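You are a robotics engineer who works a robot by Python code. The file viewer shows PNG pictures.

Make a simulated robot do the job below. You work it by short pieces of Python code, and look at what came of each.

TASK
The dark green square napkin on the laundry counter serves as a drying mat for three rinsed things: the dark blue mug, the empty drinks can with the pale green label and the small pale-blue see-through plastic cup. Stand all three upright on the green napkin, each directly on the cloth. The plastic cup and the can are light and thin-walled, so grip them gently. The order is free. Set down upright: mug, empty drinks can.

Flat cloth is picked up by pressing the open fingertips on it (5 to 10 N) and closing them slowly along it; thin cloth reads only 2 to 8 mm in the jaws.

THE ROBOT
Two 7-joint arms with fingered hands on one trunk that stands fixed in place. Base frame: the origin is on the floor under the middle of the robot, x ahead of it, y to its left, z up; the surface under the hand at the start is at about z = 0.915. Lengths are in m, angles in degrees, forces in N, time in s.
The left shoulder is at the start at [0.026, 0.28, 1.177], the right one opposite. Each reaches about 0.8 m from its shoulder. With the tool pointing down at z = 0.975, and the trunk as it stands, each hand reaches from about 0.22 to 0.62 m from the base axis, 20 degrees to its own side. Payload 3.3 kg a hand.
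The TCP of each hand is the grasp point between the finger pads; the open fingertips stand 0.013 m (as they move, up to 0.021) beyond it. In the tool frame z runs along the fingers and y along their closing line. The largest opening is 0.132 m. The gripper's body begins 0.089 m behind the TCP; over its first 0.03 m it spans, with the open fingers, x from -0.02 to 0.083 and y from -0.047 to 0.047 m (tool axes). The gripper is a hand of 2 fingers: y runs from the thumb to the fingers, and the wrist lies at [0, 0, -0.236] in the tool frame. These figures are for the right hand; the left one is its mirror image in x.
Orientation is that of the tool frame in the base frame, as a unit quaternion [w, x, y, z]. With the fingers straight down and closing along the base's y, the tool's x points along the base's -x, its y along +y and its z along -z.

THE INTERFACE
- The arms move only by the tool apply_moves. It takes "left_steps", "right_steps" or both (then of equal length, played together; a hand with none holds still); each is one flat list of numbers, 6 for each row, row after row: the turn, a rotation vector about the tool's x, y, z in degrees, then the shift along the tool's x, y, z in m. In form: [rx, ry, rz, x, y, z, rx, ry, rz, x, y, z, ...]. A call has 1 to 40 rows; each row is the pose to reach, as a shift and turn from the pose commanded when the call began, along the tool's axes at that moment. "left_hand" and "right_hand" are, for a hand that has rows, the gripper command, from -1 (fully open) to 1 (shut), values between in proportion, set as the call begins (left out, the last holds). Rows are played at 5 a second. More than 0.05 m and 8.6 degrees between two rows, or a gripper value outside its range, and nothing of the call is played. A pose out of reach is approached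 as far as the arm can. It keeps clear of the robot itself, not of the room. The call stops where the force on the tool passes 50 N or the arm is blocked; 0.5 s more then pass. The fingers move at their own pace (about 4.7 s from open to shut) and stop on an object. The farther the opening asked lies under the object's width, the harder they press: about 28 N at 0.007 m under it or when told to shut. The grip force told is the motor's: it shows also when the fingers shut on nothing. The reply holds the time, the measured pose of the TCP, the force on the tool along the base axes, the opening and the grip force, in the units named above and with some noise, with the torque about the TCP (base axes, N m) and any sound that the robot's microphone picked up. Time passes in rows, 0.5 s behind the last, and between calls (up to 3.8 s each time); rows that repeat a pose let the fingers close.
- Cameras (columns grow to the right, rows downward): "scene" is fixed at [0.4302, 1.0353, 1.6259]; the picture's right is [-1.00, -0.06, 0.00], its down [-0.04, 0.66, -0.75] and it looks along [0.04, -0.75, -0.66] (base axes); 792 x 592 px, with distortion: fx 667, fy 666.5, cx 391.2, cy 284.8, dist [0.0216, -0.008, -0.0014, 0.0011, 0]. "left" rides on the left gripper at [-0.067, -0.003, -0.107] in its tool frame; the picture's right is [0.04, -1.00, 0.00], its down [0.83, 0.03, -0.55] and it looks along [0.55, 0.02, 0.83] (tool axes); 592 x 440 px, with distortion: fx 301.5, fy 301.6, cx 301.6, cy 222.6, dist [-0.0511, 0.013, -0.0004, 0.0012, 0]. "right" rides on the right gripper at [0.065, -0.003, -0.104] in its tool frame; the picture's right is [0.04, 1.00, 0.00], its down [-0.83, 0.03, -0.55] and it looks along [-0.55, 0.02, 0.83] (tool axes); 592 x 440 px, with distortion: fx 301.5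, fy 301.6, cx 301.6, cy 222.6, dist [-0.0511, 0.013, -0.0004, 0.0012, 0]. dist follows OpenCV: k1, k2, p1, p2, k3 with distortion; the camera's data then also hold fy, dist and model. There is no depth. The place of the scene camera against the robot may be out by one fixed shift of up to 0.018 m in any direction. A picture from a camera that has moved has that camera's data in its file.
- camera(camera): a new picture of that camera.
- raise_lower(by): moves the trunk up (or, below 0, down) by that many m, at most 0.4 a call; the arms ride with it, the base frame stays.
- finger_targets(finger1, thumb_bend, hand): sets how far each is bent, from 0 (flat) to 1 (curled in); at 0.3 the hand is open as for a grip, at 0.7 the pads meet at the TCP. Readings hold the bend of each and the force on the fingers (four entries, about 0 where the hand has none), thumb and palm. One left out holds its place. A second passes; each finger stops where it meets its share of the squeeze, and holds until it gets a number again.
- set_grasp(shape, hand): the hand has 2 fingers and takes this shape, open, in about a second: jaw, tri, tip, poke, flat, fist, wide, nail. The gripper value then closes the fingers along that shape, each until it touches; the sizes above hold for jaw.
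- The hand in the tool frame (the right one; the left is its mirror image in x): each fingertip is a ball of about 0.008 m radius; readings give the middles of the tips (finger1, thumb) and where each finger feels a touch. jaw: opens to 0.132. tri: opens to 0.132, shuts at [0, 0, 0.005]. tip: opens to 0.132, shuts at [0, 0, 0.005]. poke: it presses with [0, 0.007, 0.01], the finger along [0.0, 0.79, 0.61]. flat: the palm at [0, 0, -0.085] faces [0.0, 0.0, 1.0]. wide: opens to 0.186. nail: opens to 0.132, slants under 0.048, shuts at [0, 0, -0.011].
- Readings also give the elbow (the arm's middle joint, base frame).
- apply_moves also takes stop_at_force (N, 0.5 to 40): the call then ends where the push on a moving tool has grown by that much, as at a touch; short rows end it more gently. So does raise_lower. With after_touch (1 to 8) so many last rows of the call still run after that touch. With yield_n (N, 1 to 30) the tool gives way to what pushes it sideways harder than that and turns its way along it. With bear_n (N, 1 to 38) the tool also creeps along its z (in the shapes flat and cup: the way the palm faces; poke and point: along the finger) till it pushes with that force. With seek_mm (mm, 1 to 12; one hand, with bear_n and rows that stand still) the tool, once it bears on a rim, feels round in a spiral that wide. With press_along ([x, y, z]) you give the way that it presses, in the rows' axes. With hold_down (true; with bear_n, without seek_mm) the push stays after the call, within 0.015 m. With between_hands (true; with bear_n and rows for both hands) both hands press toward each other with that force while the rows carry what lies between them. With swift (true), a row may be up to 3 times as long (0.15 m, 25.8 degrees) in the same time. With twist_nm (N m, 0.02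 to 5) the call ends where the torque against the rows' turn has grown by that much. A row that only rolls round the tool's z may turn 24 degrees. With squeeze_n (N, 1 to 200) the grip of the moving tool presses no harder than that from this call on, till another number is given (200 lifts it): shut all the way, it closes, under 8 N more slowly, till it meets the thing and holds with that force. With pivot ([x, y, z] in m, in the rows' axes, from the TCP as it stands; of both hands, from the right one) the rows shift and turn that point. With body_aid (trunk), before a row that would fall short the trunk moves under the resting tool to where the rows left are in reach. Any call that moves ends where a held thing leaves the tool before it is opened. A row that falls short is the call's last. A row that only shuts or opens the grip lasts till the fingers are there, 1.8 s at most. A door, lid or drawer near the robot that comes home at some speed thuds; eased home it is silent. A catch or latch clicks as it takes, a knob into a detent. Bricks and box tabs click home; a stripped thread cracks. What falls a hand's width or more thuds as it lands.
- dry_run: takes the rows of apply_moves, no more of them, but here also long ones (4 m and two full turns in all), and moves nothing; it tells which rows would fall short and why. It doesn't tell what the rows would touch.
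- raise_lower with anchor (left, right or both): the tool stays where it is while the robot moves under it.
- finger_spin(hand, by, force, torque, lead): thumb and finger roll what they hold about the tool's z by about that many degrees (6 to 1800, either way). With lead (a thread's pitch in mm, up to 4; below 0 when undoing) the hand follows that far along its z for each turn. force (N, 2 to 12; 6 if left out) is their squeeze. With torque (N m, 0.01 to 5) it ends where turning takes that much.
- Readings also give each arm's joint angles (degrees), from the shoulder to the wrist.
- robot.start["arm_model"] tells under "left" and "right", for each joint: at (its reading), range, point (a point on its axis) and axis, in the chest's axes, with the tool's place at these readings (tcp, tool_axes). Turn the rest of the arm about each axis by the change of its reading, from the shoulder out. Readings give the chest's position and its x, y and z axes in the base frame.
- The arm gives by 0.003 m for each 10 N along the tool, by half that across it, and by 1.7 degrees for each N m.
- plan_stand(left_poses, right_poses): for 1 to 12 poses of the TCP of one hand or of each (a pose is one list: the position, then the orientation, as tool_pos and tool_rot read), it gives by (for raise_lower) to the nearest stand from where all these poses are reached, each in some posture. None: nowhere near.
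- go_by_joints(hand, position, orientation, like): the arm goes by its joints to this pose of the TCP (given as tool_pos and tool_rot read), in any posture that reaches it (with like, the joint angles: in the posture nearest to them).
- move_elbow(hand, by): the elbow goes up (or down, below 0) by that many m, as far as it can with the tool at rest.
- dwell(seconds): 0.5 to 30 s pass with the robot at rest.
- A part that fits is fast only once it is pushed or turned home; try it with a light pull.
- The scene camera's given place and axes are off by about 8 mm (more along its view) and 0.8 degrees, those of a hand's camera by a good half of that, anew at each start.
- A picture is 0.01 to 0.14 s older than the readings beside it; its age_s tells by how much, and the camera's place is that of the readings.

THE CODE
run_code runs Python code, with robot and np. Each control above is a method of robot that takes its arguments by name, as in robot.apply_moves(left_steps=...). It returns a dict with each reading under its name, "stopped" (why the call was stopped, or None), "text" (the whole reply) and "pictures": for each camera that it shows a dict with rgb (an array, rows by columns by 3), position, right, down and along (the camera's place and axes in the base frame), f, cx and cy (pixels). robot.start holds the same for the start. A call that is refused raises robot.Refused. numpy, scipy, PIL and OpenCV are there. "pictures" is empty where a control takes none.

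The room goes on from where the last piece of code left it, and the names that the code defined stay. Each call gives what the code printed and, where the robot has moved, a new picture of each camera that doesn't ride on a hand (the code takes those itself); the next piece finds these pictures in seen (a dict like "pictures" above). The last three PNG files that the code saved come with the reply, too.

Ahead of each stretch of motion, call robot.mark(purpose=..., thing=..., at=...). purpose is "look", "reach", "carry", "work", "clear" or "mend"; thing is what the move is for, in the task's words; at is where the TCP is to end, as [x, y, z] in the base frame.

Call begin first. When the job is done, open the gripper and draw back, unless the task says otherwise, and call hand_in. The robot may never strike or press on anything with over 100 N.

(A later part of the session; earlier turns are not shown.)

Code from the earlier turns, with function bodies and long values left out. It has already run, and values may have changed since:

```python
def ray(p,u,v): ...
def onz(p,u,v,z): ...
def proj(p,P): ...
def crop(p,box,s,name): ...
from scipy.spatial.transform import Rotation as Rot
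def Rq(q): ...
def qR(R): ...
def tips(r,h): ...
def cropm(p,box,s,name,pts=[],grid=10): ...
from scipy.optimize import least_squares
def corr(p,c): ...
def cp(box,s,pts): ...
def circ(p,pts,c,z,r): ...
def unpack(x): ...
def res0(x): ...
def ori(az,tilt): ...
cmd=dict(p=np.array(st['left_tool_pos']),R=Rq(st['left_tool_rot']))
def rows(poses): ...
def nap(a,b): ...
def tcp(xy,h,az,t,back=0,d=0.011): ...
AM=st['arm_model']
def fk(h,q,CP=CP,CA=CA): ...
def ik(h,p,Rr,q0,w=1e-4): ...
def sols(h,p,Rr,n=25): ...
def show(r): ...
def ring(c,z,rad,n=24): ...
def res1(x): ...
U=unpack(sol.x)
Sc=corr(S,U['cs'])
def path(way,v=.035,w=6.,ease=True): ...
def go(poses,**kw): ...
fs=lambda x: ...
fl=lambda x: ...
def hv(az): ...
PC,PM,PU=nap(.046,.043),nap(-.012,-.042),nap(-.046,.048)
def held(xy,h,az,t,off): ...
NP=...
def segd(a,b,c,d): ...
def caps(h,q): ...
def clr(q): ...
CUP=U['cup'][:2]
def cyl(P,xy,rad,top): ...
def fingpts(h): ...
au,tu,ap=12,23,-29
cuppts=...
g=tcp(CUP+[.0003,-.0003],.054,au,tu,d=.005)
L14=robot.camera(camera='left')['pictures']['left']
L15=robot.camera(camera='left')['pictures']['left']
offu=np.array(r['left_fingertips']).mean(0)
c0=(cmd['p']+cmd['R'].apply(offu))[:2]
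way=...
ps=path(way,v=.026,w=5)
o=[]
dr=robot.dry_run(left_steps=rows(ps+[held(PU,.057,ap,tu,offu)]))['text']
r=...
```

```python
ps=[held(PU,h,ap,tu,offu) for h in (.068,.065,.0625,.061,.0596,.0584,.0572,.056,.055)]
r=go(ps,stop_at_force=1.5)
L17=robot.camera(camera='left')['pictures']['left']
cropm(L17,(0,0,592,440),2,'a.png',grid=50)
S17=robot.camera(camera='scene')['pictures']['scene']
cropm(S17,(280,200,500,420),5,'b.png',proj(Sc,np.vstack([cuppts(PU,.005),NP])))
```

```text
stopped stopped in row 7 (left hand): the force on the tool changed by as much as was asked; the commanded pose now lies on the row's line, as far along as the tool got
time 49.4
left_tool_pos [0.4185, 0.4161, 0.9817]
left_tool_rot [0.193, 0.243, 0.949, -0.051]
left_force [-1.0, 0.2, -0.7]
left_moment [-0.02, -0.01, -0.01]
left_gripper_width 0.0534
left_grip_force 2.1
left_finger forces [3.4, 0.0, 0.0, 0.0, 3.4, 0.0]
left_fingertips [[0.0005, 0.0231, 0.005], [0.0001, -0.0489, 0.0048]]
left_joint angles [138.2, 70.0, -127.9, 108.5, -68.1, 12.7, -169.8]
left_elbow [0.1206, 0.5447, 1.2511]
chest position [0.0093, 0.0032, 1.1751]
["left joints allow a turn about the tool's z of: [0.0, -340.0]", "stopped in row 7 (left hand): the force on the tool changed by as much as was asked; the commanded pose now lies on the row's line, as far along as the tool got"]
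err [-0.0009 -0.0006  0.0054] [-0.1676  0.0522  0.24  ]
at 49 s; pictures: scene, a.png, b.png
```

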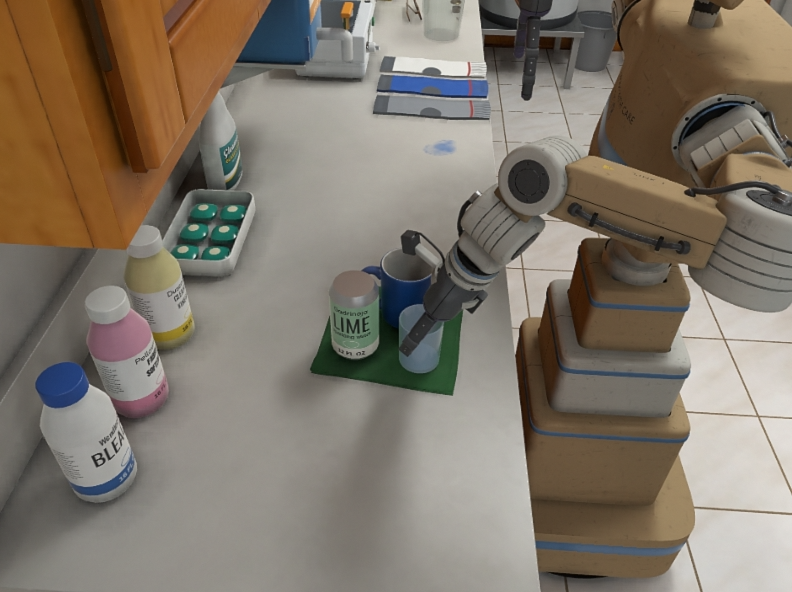

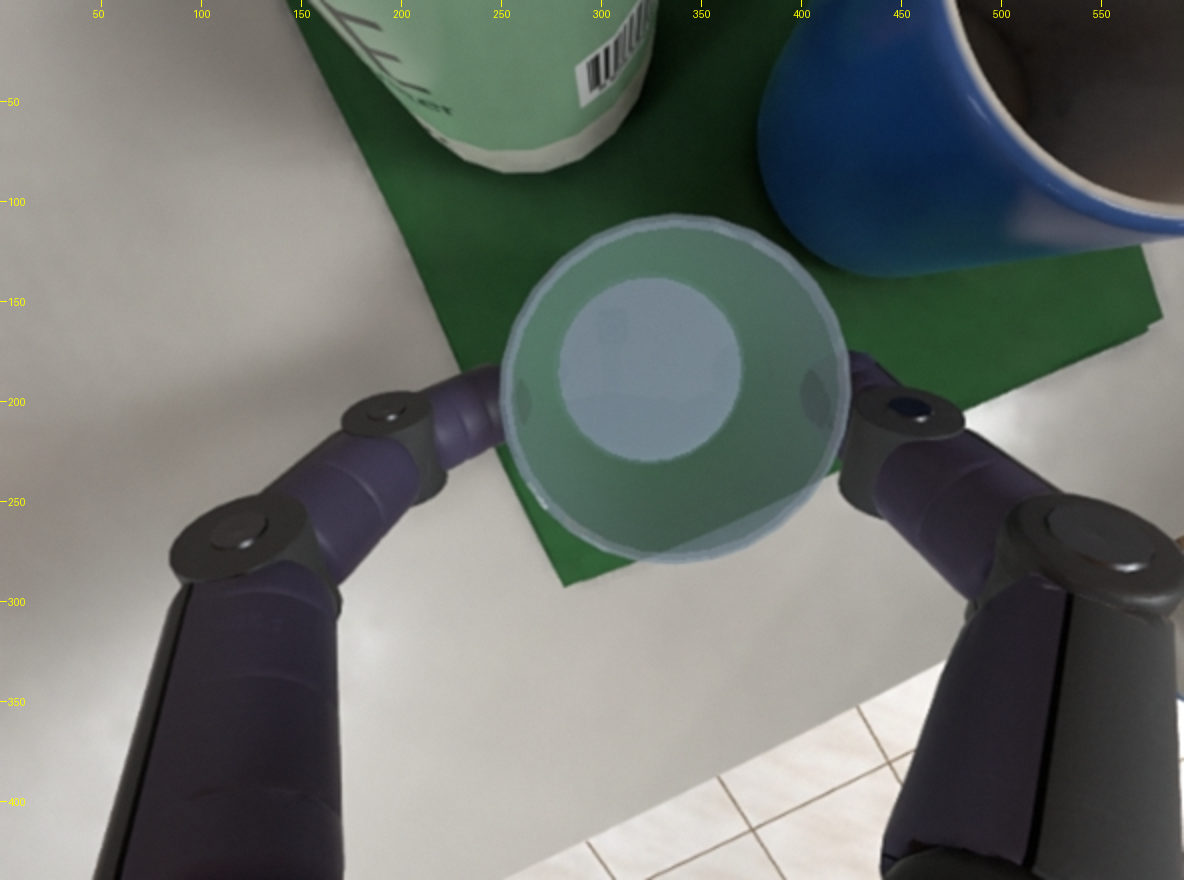

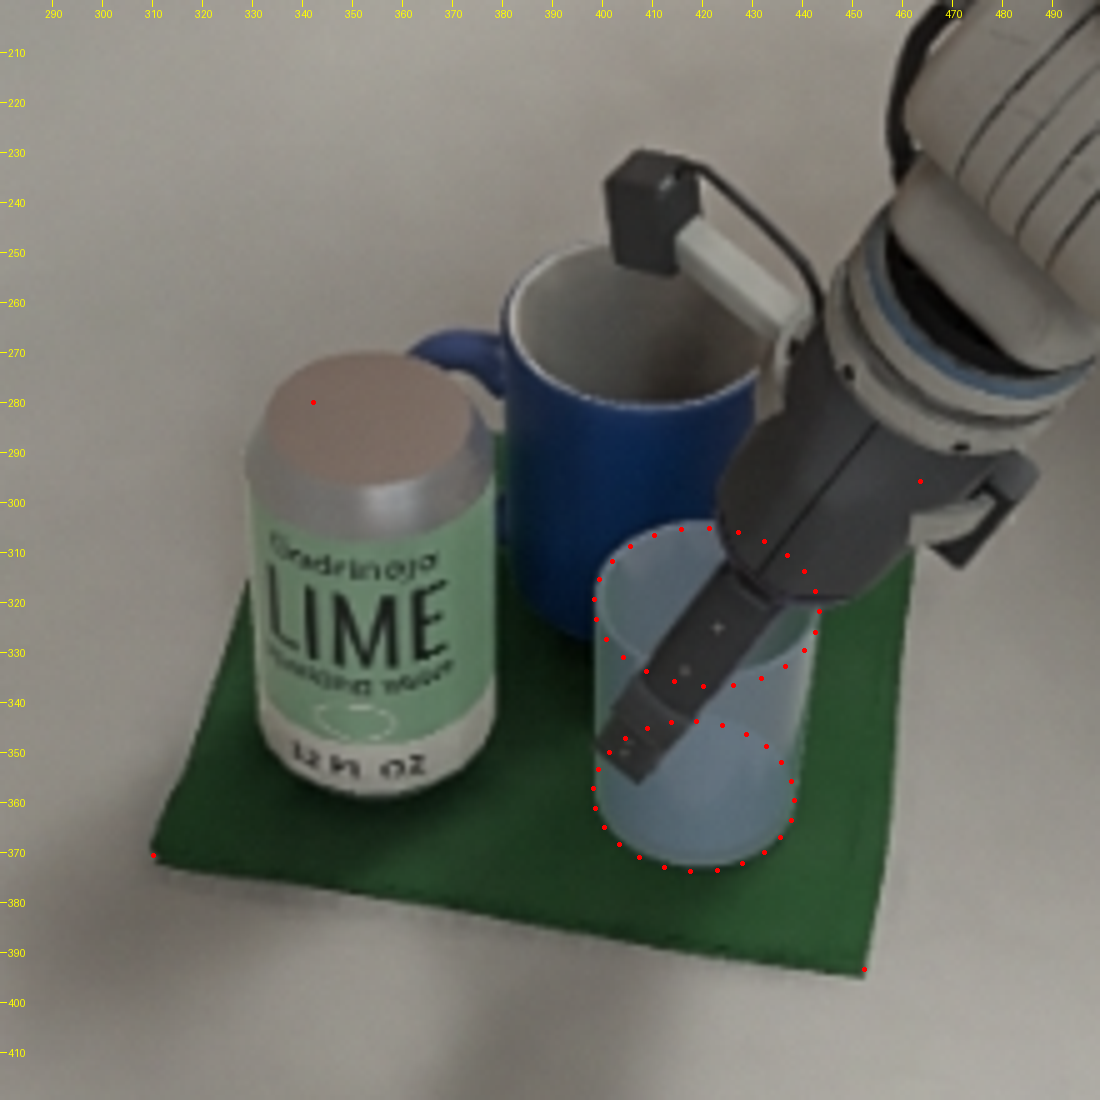

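```python
print(r['left_bend'])
cmd.update(p=np.r_[held(PU,.08,ap,tu,offu)[0][:2],.981],R=ori(ap,tu))
up=(cmd['p']+np.r_[-.018*hv(ap),.055],ori(ap+3,tu))
for end in [(np.array([.35,.47,1.10]),ori(0,25)),(np.array([.36,.48,1.10]),ori(5,30)),(np.array([.34,.46,1.09]),ori(-5,25))]:
    ps=path([up,end],v=.028,w=5)
    dr=robot.dry_run(left_steps=rows(ps))['text'];print(dr)
    if 'every row' in dr: break
robot.mark(purpose='clear',thing='pale-blue plastic cup',at=[float(a) for a in end[0]])
r=robot.finger_targets(finger1=0.47,thumb_bend=0.37,hand='left'); show(r)
L18=robot.camera(camera='left')['pictures']['left']
cropm(L18,(0,0,592,440),2,'a.png',grid=50)
```

```text
[0.61, 0.46]
left hand would fall short: row 8, 9, 10, 11 (row 8: joint 1, 5 at its end (1 is at the shoulder); short by 0.012 m and 4.0 degrees; another posture of the arm reaches the last pose; with body_aid the robot looks for a place from which the rows are in reach)
left fingertips at the last pose, as now bent (base frame): [[0.352, 0.493, 1.095], [0.352, 0.421, 1.095]]
left hand would fall short: row 8, 9, 10, 11, 12 (row 8: joint 1, 5 at its end (1 is at the shoulder); short by 0.005 m and 2.0 degrees; another posture of the arm reaches the last pose; with body_aid the robot looks for a place from which the rows are in reach)
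left fingertips at the last pose, as now bent (base frame): [[0.361, 0.503, 1.096], [0.367, 0.432, 1.096]]
left hand would fall short: row 7, 8, 9, 10 (row 7: joint 1, 5 at its end (1 is at the shoulder); short by 0.006 m and 1.0 degrees; another posture of the arm reaches the last pose; with body_aid the robot looks for a place from which the rows are in reach)
left fingertips at the last pose, as now bent (base frame): [[0.344, 0.483, 1.086], [0.338, 0.411, 1.086]]
stopped None
time 50.7
left_tool_pos [0.4186, 0.4161, 0.9817]
left_tool_rot [0.193, 0.243, 0.949, -0.05]
left_force [-0.2, -0.8, 0.5]
left_moment [-0.01, -0.02, -0.01]
left_gripper_width 0.0766
left_grip_force 0.1
left_finger forces [0.1, 0.1, 0.1, 0.0, 0.1, 0.1]
left_fingertips [[-0.0006, 0.0336, 0.0068], [-0.0005, -0.0584, 0.0052]]
left_joint angles [138.2, 70.0, -127.9, 108.5, -68.1, 12.6, -169.8]
left_elbow [0.1206, 0.5447, 1.2511]
chest position [0.0094, 0.0033, 1.1751]
[]
at 51 s; pictures: scene, a.png
```

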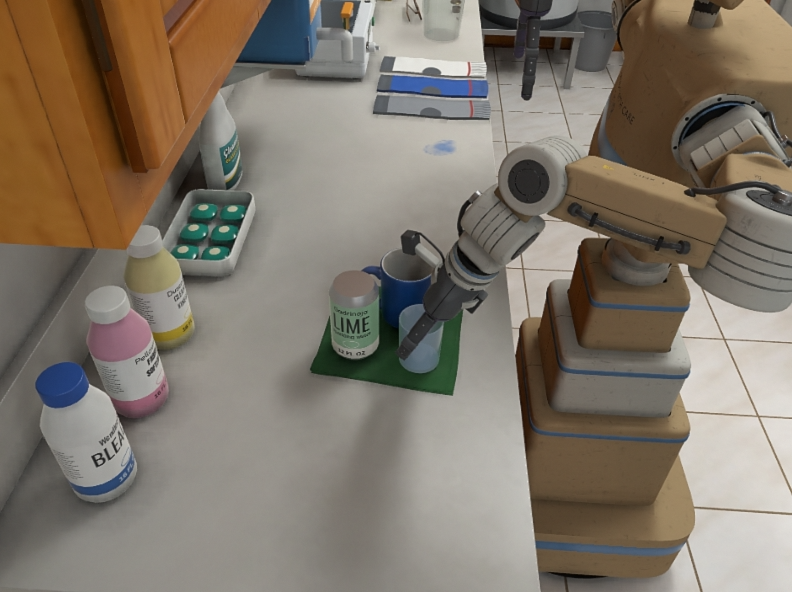

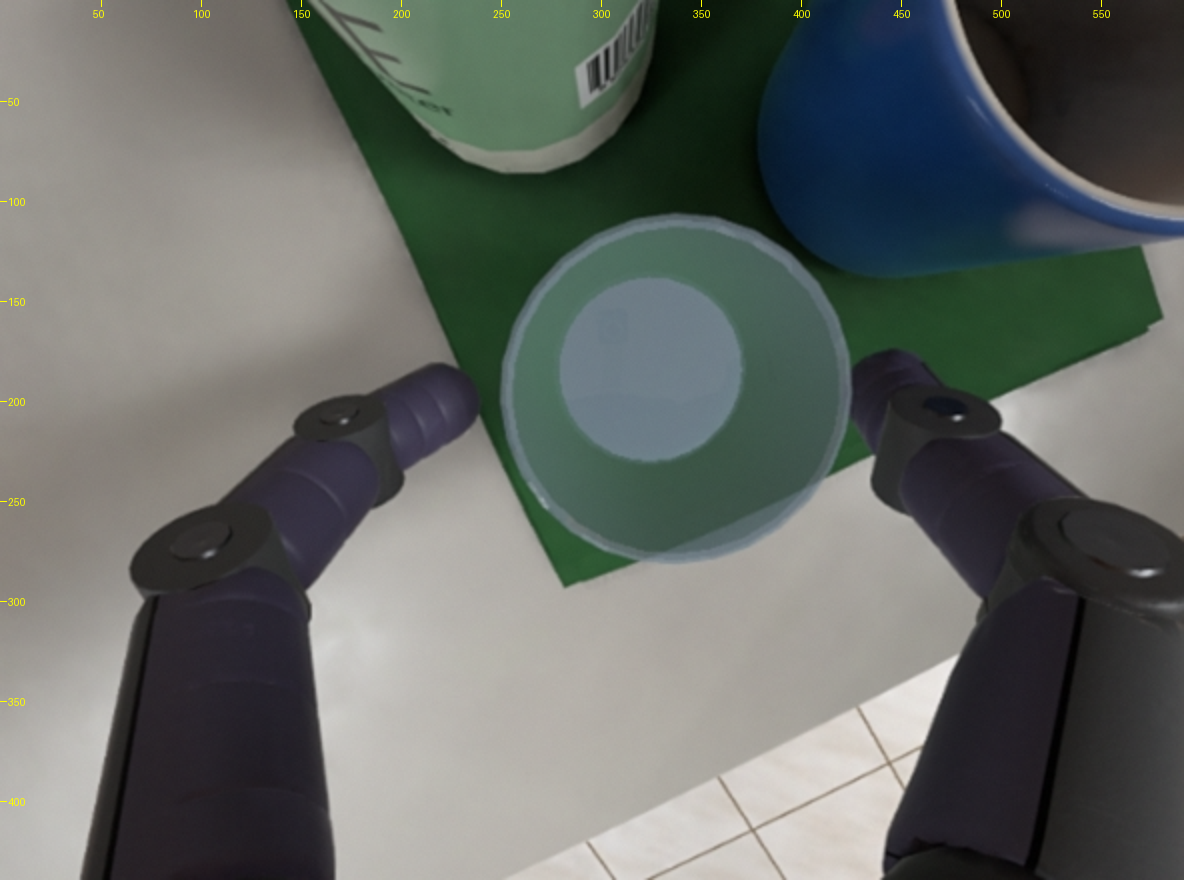

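```python
up=(cmd['p']+np.r_[-.018*hv(ap),.06],ori(ap+1,tu+2)); ok=False
for end in [(np.array([.36,.53,1.10]),ori(8,42)),(np.array([.38,.53,1.11]),ori(3,45)),(np.array([.40,.54,1.11]),ori(0,48)),(np.array([.38,.55,1.08]),ori(5,45))]:
    dr=robot.dry_run(left_steps=rows(path([up,end],v=.028,w=5)))['text'];print(dr)
    if 'every row' in dr: ok=True;break
if ok:
    robot.mark(purpose='clear',thing='pale-blue plastic cup',at=[float(a) for a in end[0]])
    r=go(path([up],v=.025,w=5))
    if r['left_gripper_width']>.07 and not r['stopped']:
        r=go(path([end],v=.028,w=6),left_hand=-1)
    L19=robot.camera(camera='left')['pictures']['left']
    cropm(L19,(0,0,592,440),2,'a.png',grid=0)
    S19=robot.camera(camera='scene')['pictures']['scene']
    cropm(S19,(280,200,500,420),5,'b.png',grid=0)
    R19=robot.camera(camera='right')['pictures']['right']
    cropm(R19,(372,120,592,350),4,'c.png',grid=0)
```

```text
left hand would fall short: row 8, 9, 10, 11, 12, 13, 14 (row 8: joint 1, 5 at its end (1 is at the shoulder); short by 0.007 m and 2.0 degrees; another posture of the arm reaches the last pose; with body_aid the robot looks for a place from which the rows are in reach)
left fingertips at the last pose, as now bent (base frame): [[0.36, 0.564, 1.095], [0.371, 0.473, 1.096]]
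left hand would fall short: row 8, 9, 10, 11, 12, 13 (row 8: joint 1, 5 at its end (1 is at the shoulder); short by 0.01 m and 2.0 degrees; another posture of the arm reaches the last pose; with body_aid the robot looks for a place from which the rows are in reach)
left fingertips at the last pose, as now bent (base frame): [[0.383, 0.564, 1.105], [0.387, 0.472, 1.107]]
left hand would fall short: row 9, 10, 11, 12, 13 (row 9: joint 1, 5 at its end (1 is at the shoulder); short by 0.01 m and 3.0 degrees; another posture of the arm reaches the last pose; with body_aid the robot looks for a place from which the rows are in reach)
left fingertips at the last pose, as now bent (base frame): [[0.405, 0.574, 1.105], [0.404, 0.482, 1.107]]
left hand would fall short: row 8, 9, 10, 11, 12, 13 (row 8: joint 1, 5 at its end (1 is at the shoulder); short by 0.008 m and 2.0 degrees; another posture of the arm reaches the last pose; with body_aid the robot looks for a place from which the rows are in reach)
left fingertips at the last pose, as now bent (base frame): [[0.382, 0.584, 1.075], [0.389, 0.493, 1.077]]
at 51 s; pictures: scene
```

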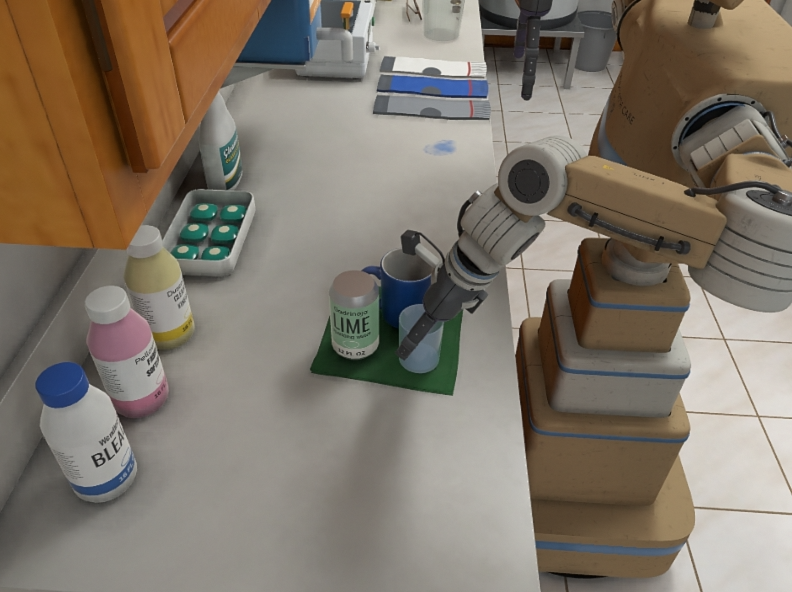

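```python
q0=np.array(r['left_joint angles'])
for p_,az,t,roll in [([.33,.38,1.10],-15,25,0),([.30,.36,1.10],-15,15,0),([.32,.40,1.10],-20,35,0),([.33,.43,1.11],-25,40,0),([.33,.46,1.10],-10,25,15),([.32,.44,1.10],-15,25,12),([.34,.50,1.10],-10,25,22)]:
    end=(np.array(p_),Rot.from_euler('x',roll,degrees=True)*ori(az,t))
    q,e=ik('left',*end,q0)
    print(p_,az,t,roll,np.round(q),round(e,4),round(clr(q),3),robot.dry_run(left_steps=rows(path([up,end],v=.028,w=5)))['text'].split('\n')[0][:130])
```

```text
[0.33, 0.38, 1.1] -15 25 0 [ 170.   69. -127.  131.  -84.   26. -135.] 0.0043 0.185 left hand would fall short: row 8, 9 (row 8: joint 1, 5 at its end (1 is at the shoulder); short by 0.017 m and 2.0 degrees; anoth
[0.3, 0.36, 1.1] -15 15 0 [ 170.   60. -127.  131.  -84.   36. -131.] 0.0 0.166 left hand would fall short: row 10, 11 (row 10: joint 1, 5 at its end (1 is at the shoulder); short by 0.018 m and 2.0 degrees; an
[0.32, 0.4, 1.1] -20 35 0 [  42.  106.    1.  136.  -75.   25. -147.] 0.0 0.204 left hand would fall short: row 7, 8, 9, 10 (row 7: joint 1, 5 at its end (1 is at the shoulder); short by 0.009 m and 1.0 degrees
[0.33, 0.43, 1.11] -25 40 0 [  74.   99.  -26.  126.  -84.   25. -165.] 0.0 0.231 left hand would fall short: row 6, 7, 8, 9 (row 6: joint 1, 5 at its end (1 is at the shoulder); short by 0.007 m and 1.0 degrees;
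[0.33, 0.46, 1.1] -10 25 15 [ 170.   56. -142.  125.  -84.   16. -139.] 0.031 0.235 left hand would fall short: row 7, 8, 9, 10 (row 7: joint 1, 5 at its end (1 is at the shoulder); short by 0.015 m and 4.0 degrees
[0.32, 0.44, 1.1] -15 25 12 [ 170.   58. -138.  127.  -84.   20. -142.] 0.0337 0.232 left hand would fall short: row 6, 7, 8, 9 (row 6: joint 1, 5 at its end (1 is at the shoulder); short by 0.004 m and 0.0 degrees;
[0.34, 0.5, 1.1] -10 25 22 [ 170.   54. -147.  122.  -84.   10. -146.] 0.0309 0.242 left hand would fall short: row 7, 8, 9, 10, 11 (row 7: joint 1, 5 at its end (1 is at the shoulder); short by 0.007 m and 2.0 deg
at 51 s; pictures: scene
```

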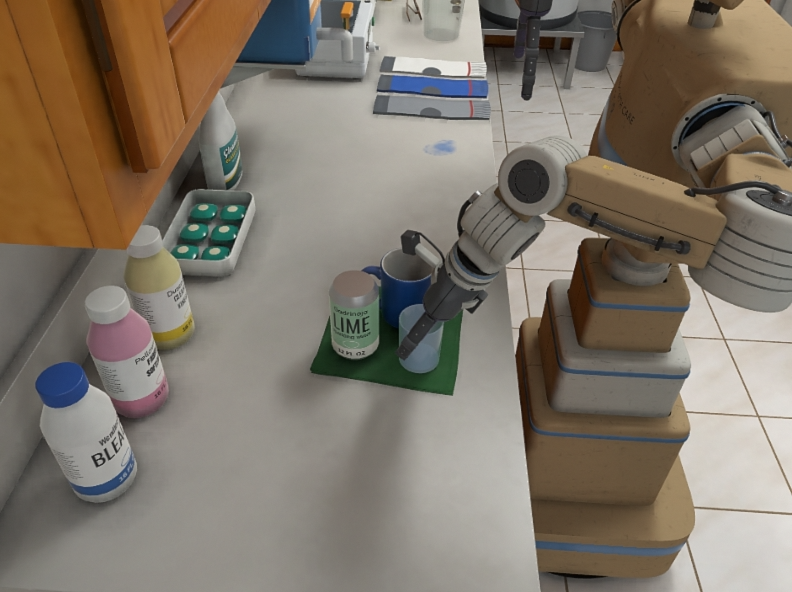

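```python
up=(cmd['p']+np.r_[-.012*hv(ap),.055],ori(ap+1,tu)); good=[]
for p_,az,t,roll in [([.33,.46,1.10],5,15,-15),([.32,.48,1.10],10,10,-20),([.33,.44,1.11],0,15,-15),([.33,.42,1.11],-5,15,-12),([.35,.48,1.11],10,15,-18),([.30,.42,1.10],0,12,-18),([.34,.50,1.09],15,8,-12)]:
    end=(np.array(p_),Rot.from_euler('x',roll,degrees=True)*ori(az,t))
    q,e=ik('left',*end,q0); dr=robot.dry_run(left_steps=rows(path([up,end],v=.028,w=5)))['text'].split('\n')[0][:130]
    print(p_,az,t,roll,np.round(q),round(e,4),round(clr(q),3),dr)
    if 'every row' in dr: good.append(end)
```

```text
[0.33, 0.46, 1.1] 5 15 -15 [ 170.   63. -147.  100.  -84.   36. -145.] 0.0262 0.254 left hand would fall short: row 10, 11, 12, 13 (row 10: joint 1, 5 at its end (1 is at the shoulder); short by 0.016 m and 6.0 deg
[0.32, 0.48, 1.1] 10 10 -20 [ 167.   63. -147.   95.  -84.   39. -144.] 0.048 0.264 left hand would fall short: row 10, 11, 12, 13, 14 (row 10: joint 1, 3, 5 at its end (1 is at the shoulder); short by 0.009 m and 
[0.33, 0.44, 1.11] 0 15 -15 [ 170.   60. -147.   99.  -84.   41. -150.] 0.0218 0.235 left hand would fall short: row 9, 10, 11, 12 (row 9: joint 1, 5 at its end (1 is at the shoulder); short by 0.01 m and 3.0 degree
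[0.33, 0.42, 1.11] -5 15 -12 [ 170.   61. -142.  106.  -84.   38. -147.] 0.0164 0.214 left hand would fall short: row 9, 10, 11 (row 9: joint 1, 5 at its end (1 is at the shoulder); short by 0.014 m and 4.0 degrees; 
[0.35, 0.48, 1.11] 10 15 -18 [ 169.   63. -147.   93.  -84.   37. -146.] 0.0241 0.268 left hand would fall short: row 11, 12, 13, 14 (row 11: joint 1, 3, 5 at its end (1 is at the shoulder); short by 0.011 m and 6.0 
[0.3, 0.42, 1.1] 0 12 -18 [ 170.   61. -147.  104.  -84.   44. -146.] 0.0318 0.212 left hand would fall short: row 9, 10, 11, 12 (row 9: joint 1, 5 at its end (1 is at the shoulder); short by 0.018 m and 6.0 degre
[0.34, 0.5, 1.09] 15 8 -12 [ 162.   60. -147.   92.  -84.   34. -142.] 0.0394 0.262 left hand would fall short: row 11, 12, 13, 14, 15 (row 11: joint 3, 5 at its end (1 is at the shoulder); short by 0.007 m and 3.0
at 51 s; pictures: scene
```

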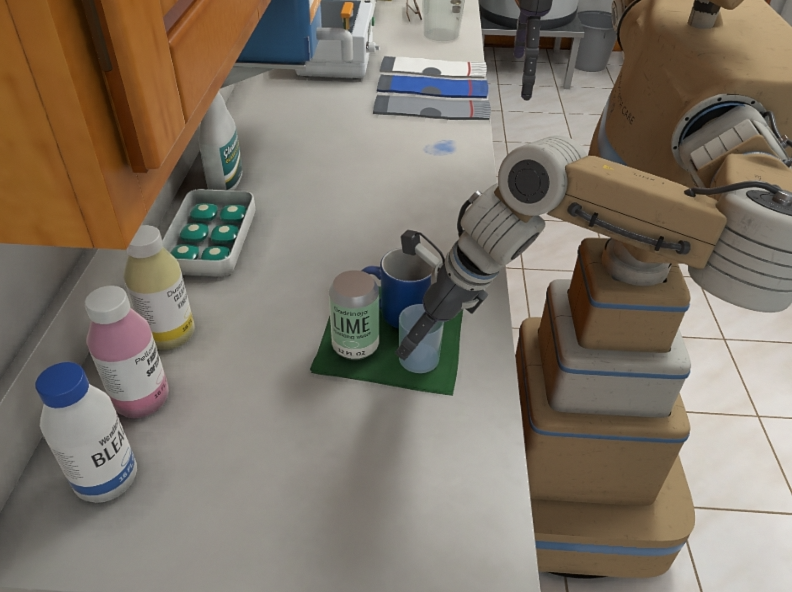

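```python
qu,e=ik('left',*up,q0); print(np.round(qu))
rg=np.array(AM['left']['range']); good=[]
for p_ in ([.33,.46,1.10],[.32,.42,1.11],[.35,.50,1.11],[.38,.44,1.13],[.42,.52,1.11]):
    f=lambda q:np.r_[fk('left',q)[0]-p_,.01*np.radians(q-qu)]
    s=least_squares(f,np.clip(qu,rg[:,0]+11,rg[:,1]-11),bounds=(rg[:,0]+10,rg[:,1]-10)); end=fk('left',s.x)[:2]
    ps=path([up,end],v=.028,w=5)
    dr=robot.dry_run(left_steps=rows(ps))['text'].split('\n')[0][:130]
    print(p_,np.round(s.x),end[1].apply([0,0,1]),end[1].apply([0,1,0]),dr)
    print([float(round(min(cyl(a+b.apply(fingpts(.075)),PC,.033,1.041).min(),cyl(a+b.apply(fingpts(.075)),PM,.04,1.017).min())-.01,3)) for a,b in ps])
    if 'every row' in dr: good.append(end)
```

```text
[ 145.   69. -126.  106.  -76.   18. -171.]
[0.33, 0.46, 1.1] [ 139.  114. -102.  101.  -74.   45. -162.] [ 0.6451 -0.7051 -0.2945] [ 0.2618  0.5661 -0.7817] left hand would fall short: row 11, 12, 13, 14, 15, 16, 17, 18 (row 11: joint 1, 5, 7 at its end (1 is at the shoulder); short by 
[0.017, 0.019, 0.024, 0.033, 0.043, 0.053, 0.064, 0.074, 0.085, 0.097, 0.108, 0.12, 0.132, 0.137, 0.14, 0.143, 0.144, 0.145]
[0.32, 0.42, 1.11] [ 140.  111. -104.  104.  -74.   51. -162.] [ 0.5273 -0.799  -0.2889] [ 0.3524  0.5151 -0.7813] left hand would fall short: row 11, 12, 13, 14, 15, 16, 17, 18 (row 11: joint 1, 5 at its end (1 is at the shoulder); short by 0.0
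[0.017, 0.019, 0.024, 0.033, 0.042, 0.052, 0.064, 0.075, 0.087, 0.1, 0.108, 0.111, 0.115, 0.118, 0.121, 0.124, 0.123, 0.122]
[0.35, 0.5, 1.11] [ 141.  114.  -99.   98.  -74.   38. -162.] [ 0.7531 -0.5826 -0.3056] [ 0.1997  0.6451 -0.7375] left hand would fall short: row 11, 12, 13, 14, 15, 16, 17, 18, 19 (row 11: joint 1, 5, 7 at its end (1 is at the shoulder); short
[0.017, 0.019, 0.023, 0.032, 0.042, 0.052, 0.062, 0.073, 0.084, 0.094, 0.105, 0.117, 0.128, 0.14, 0.152, 0.159, 0.163, 0.165, 0.165]
[0.38, 0.44, 1.13] [ 149.  101. -108.  102.  -74.   36. -162.] [ 0.6342 -0.6381 -0.4367] [ 0.3259  0.7328 -0.5973] every row is in reach
[0.017, 0.019, 0.024, 0.032, 0.043, 0.056, 0.069, 0.083, 0.096, 0.108, 0.111, 0.112, 0.112, 0.109, 0.107, 0.107]
[0.42, 0.52, 1.11] [ 150.   98. -111.   94.  -74.   20. -162.] [ 0.7585 -0.3752 -0.5328] [ 0.0678  0.8587 -0.508 ] every row is in reach
[0.017, 0.02, 0.024, 0.031, 0.04, 0.049, 0.06, 0.07, 0.082, 0.093, 0.096, 0.101, 0.107, 0.113, 0.117, 0.119]
at 51 s; pictures: scene
```

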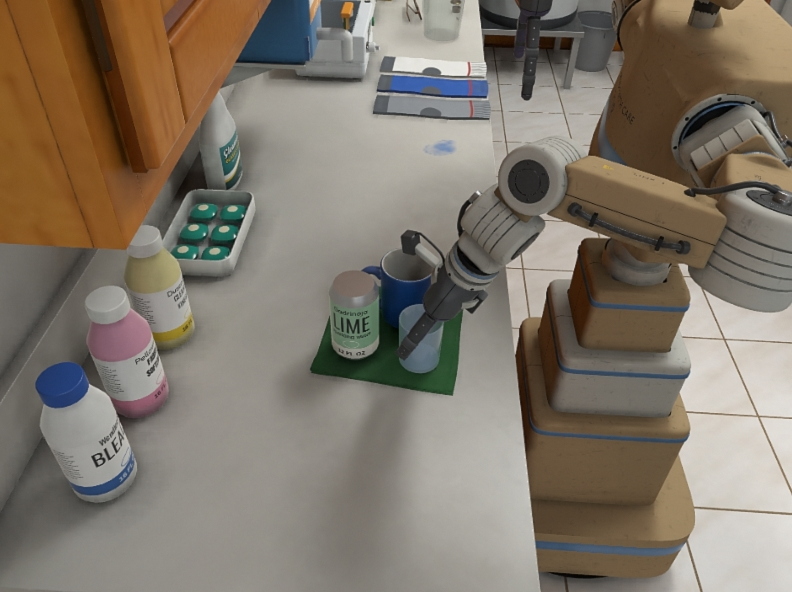

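```python
cands=[(np.array(p_),Rot.from_euler('x',roll,degrees=True)*ori(az,t)) for p_,az,t,roll in [([.41,.44,1.14],-20,28,-10),([.40,.45,1.14],-18,33,-20),([.40,.46,1.14],-18,38,-30)]]+good
for end in cands:
    dr=robot.dry_run(left_steps=rows(path([up,end],v=.028,w=5)))['text'].split('\n')[0][:130]; print(dr)
    if 'every row' in dr: break
robot.mark(purpose='clear',thing='pale-blue plastic cup',at=[float(a) for a in end[0]])
r=go(path([up],v=.025,w=5))
if r['left_gripper_width']>.07 and not r['stopped']:
    r=go(path([end],v=.028,w=6),left_hand=-1)
L19=robot.camera(camera='left')['pictures']['left']
cropm(L19,(0,0,592,440),2,'a.png',grid=0)
S19=robot.camera(camera='scene')['pictures']['scene']
cropm(S19,(280,200,500,420),5,'b.png',grid=0)
R19=robot.camera(camera='right')['pictures']['right']
cropm(R19,(372,120,592,350),4,'c.png',grid=0)
```

```text
every row is in reach
stopped None
time 53.1
left_tool_pos [0.4086, 0.4237, 1.0369]
left_tool_rot [0.194, 0.239, 0.95, -0.051]
left_force [0.4, -0.4, 0.5]
left_moment [-0.02, 0.02, -0.01]
left_gripper_width 0.097
left_grip_force 0.1
left_finger forces [0.0, 0.1, 0.0, 0.0, 0.0, 0.1]
left_fingertips [[-0.0005, 0.0445, 0.0055], [-0.0007, -0.0676, 0.0047]]
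left_joint angles [145.4, 69.3, -124.0, 106.7, -77.9, 18.6, -170.3]
left_elbow [0.114, 0.5442, 1.263]
chest position [0.0093, 0.0033, 1.1751]
["left joints allow a turn about the tool's z of: [0.0, -340.0]"]
err [-0.0003  0.0012  0.0009] [-0.2783 -0.014  -0.2913]
stopped None
time 54.9
left_tool_pos [0.4096, 0.4406, 1.1408]
left_tool_rot [0.25, 0.15, 0.948, -0.127]
left_force [-0.3, 0.0, 0.6]
left_moment [-0.03, 0.02, 0.02]
left_gripper_width 0.1319
left_grip_force 0.1
left_finger forces [0.1, 0.0, 0.0, 0.0, 0.1, 0.1]
left_fingertips [[0.001, 0.0742, 0.0052], [-0.0003, -0.0748, 0.0053]]
left_joint angles [159.1, 67.1, -125.2, 91.4, -85.0, 31.4, -171.2]
left_elbow [0.0923, 0.5393, 1.2955]
chest position [0.0099, 0.0034, 1.176]
["left joints allow a turn about the tool's z of: [0.0, -340.0]"]
err [-0.0004  0.0006  0.0008] [-0.0884  0.2023 -0.4042]
at 55 s; pictures: scene, a.png, b.png, c.png
```

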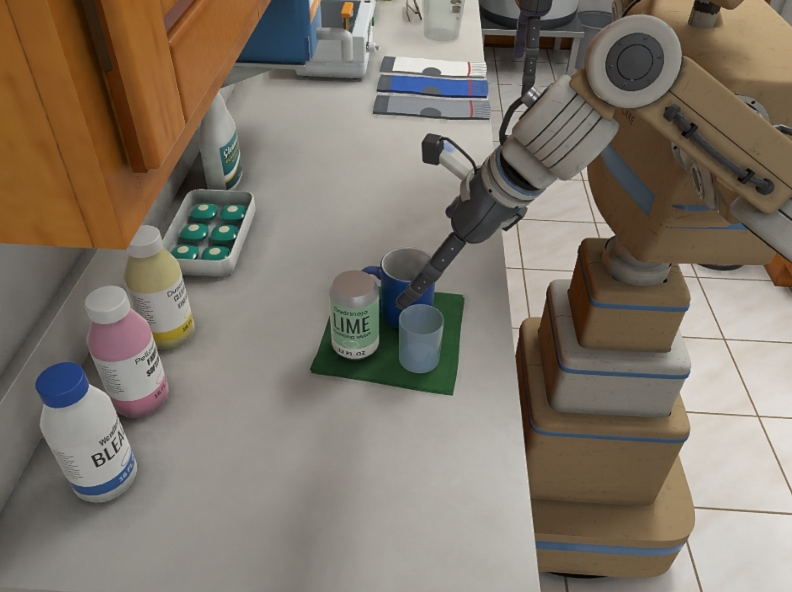

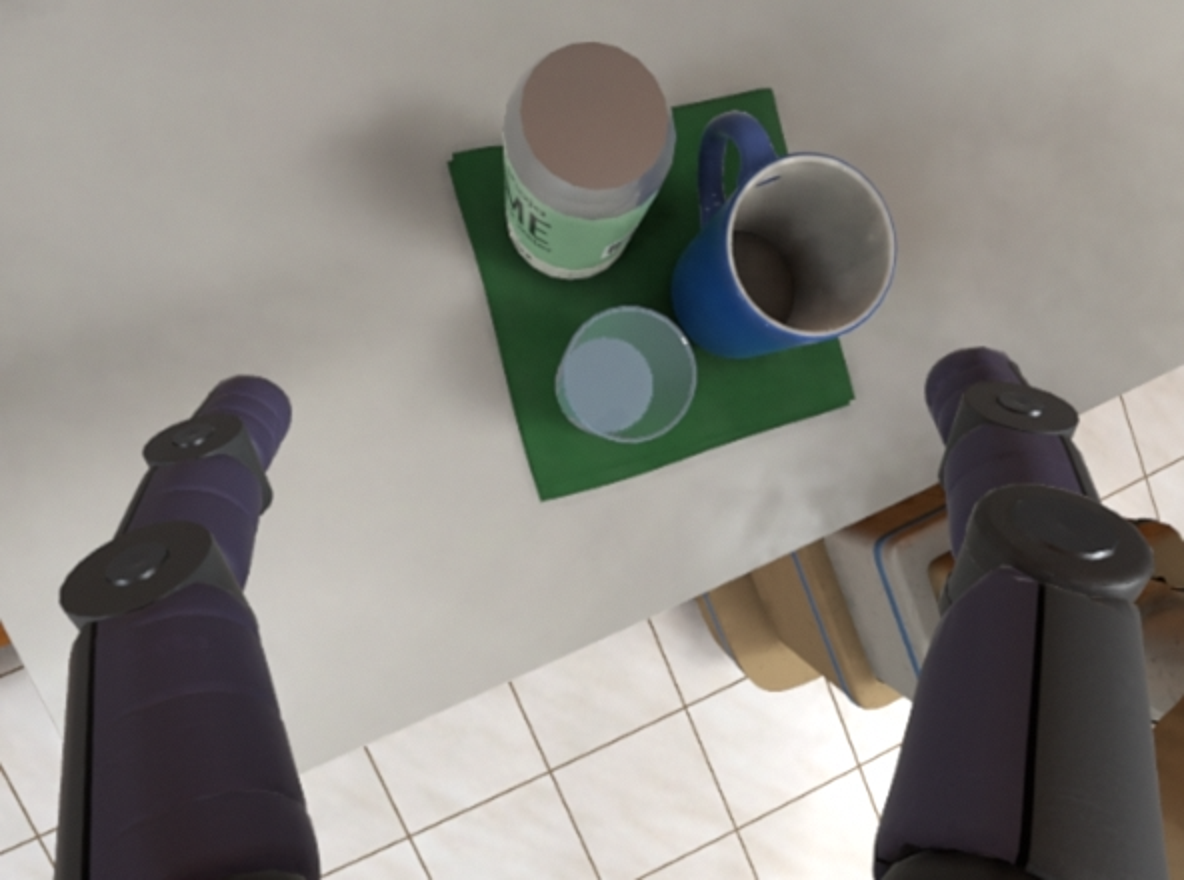

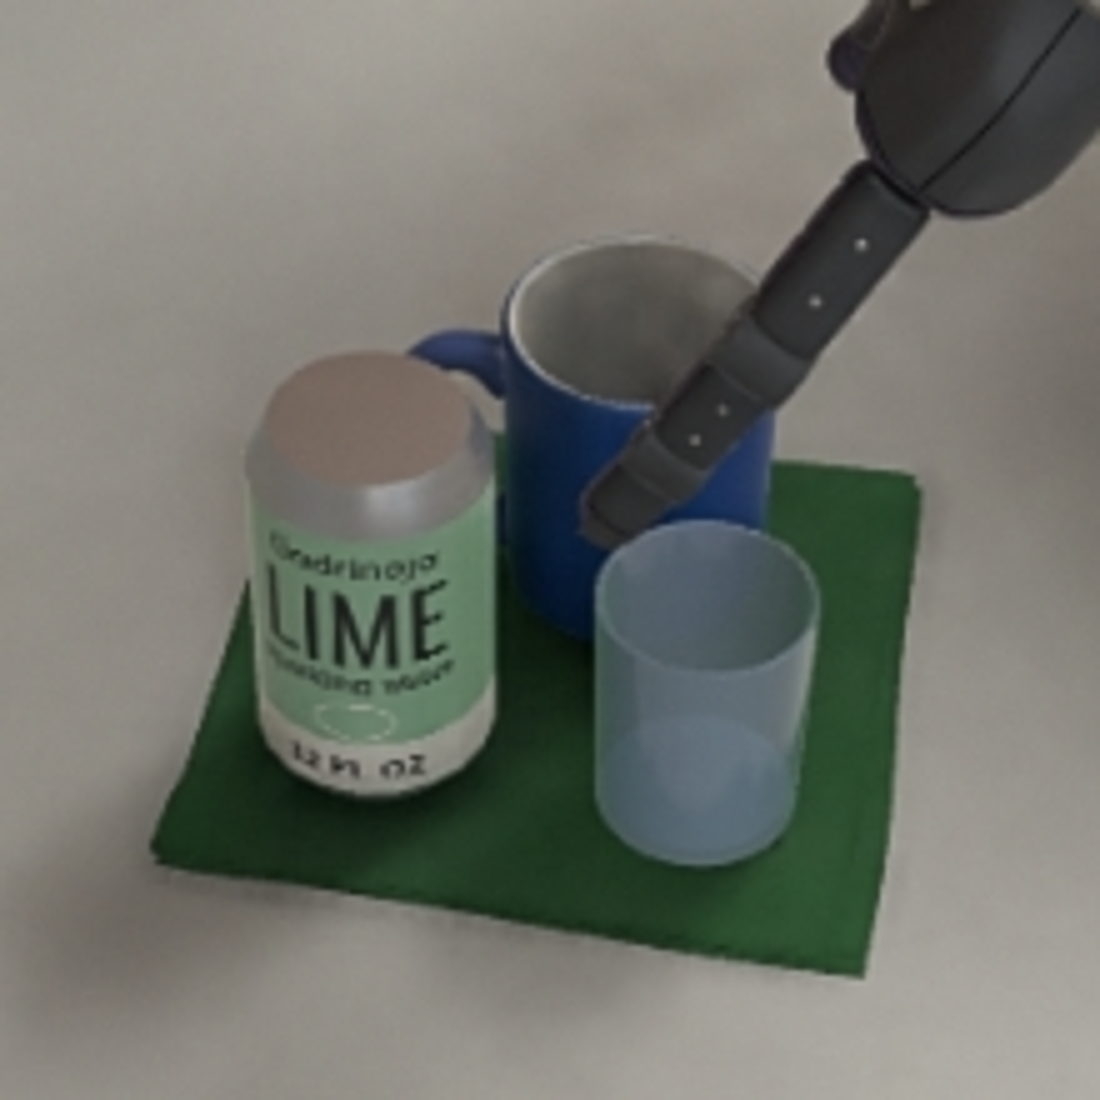

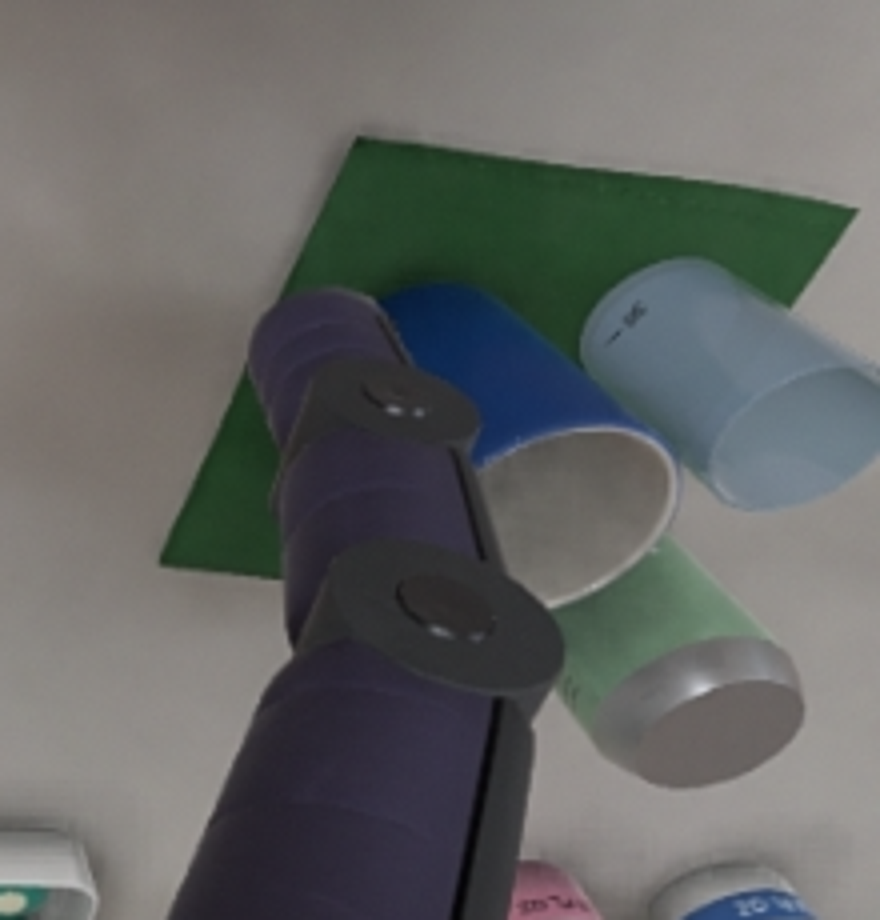

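Request:
hand_in()

```text
Handed in.
```

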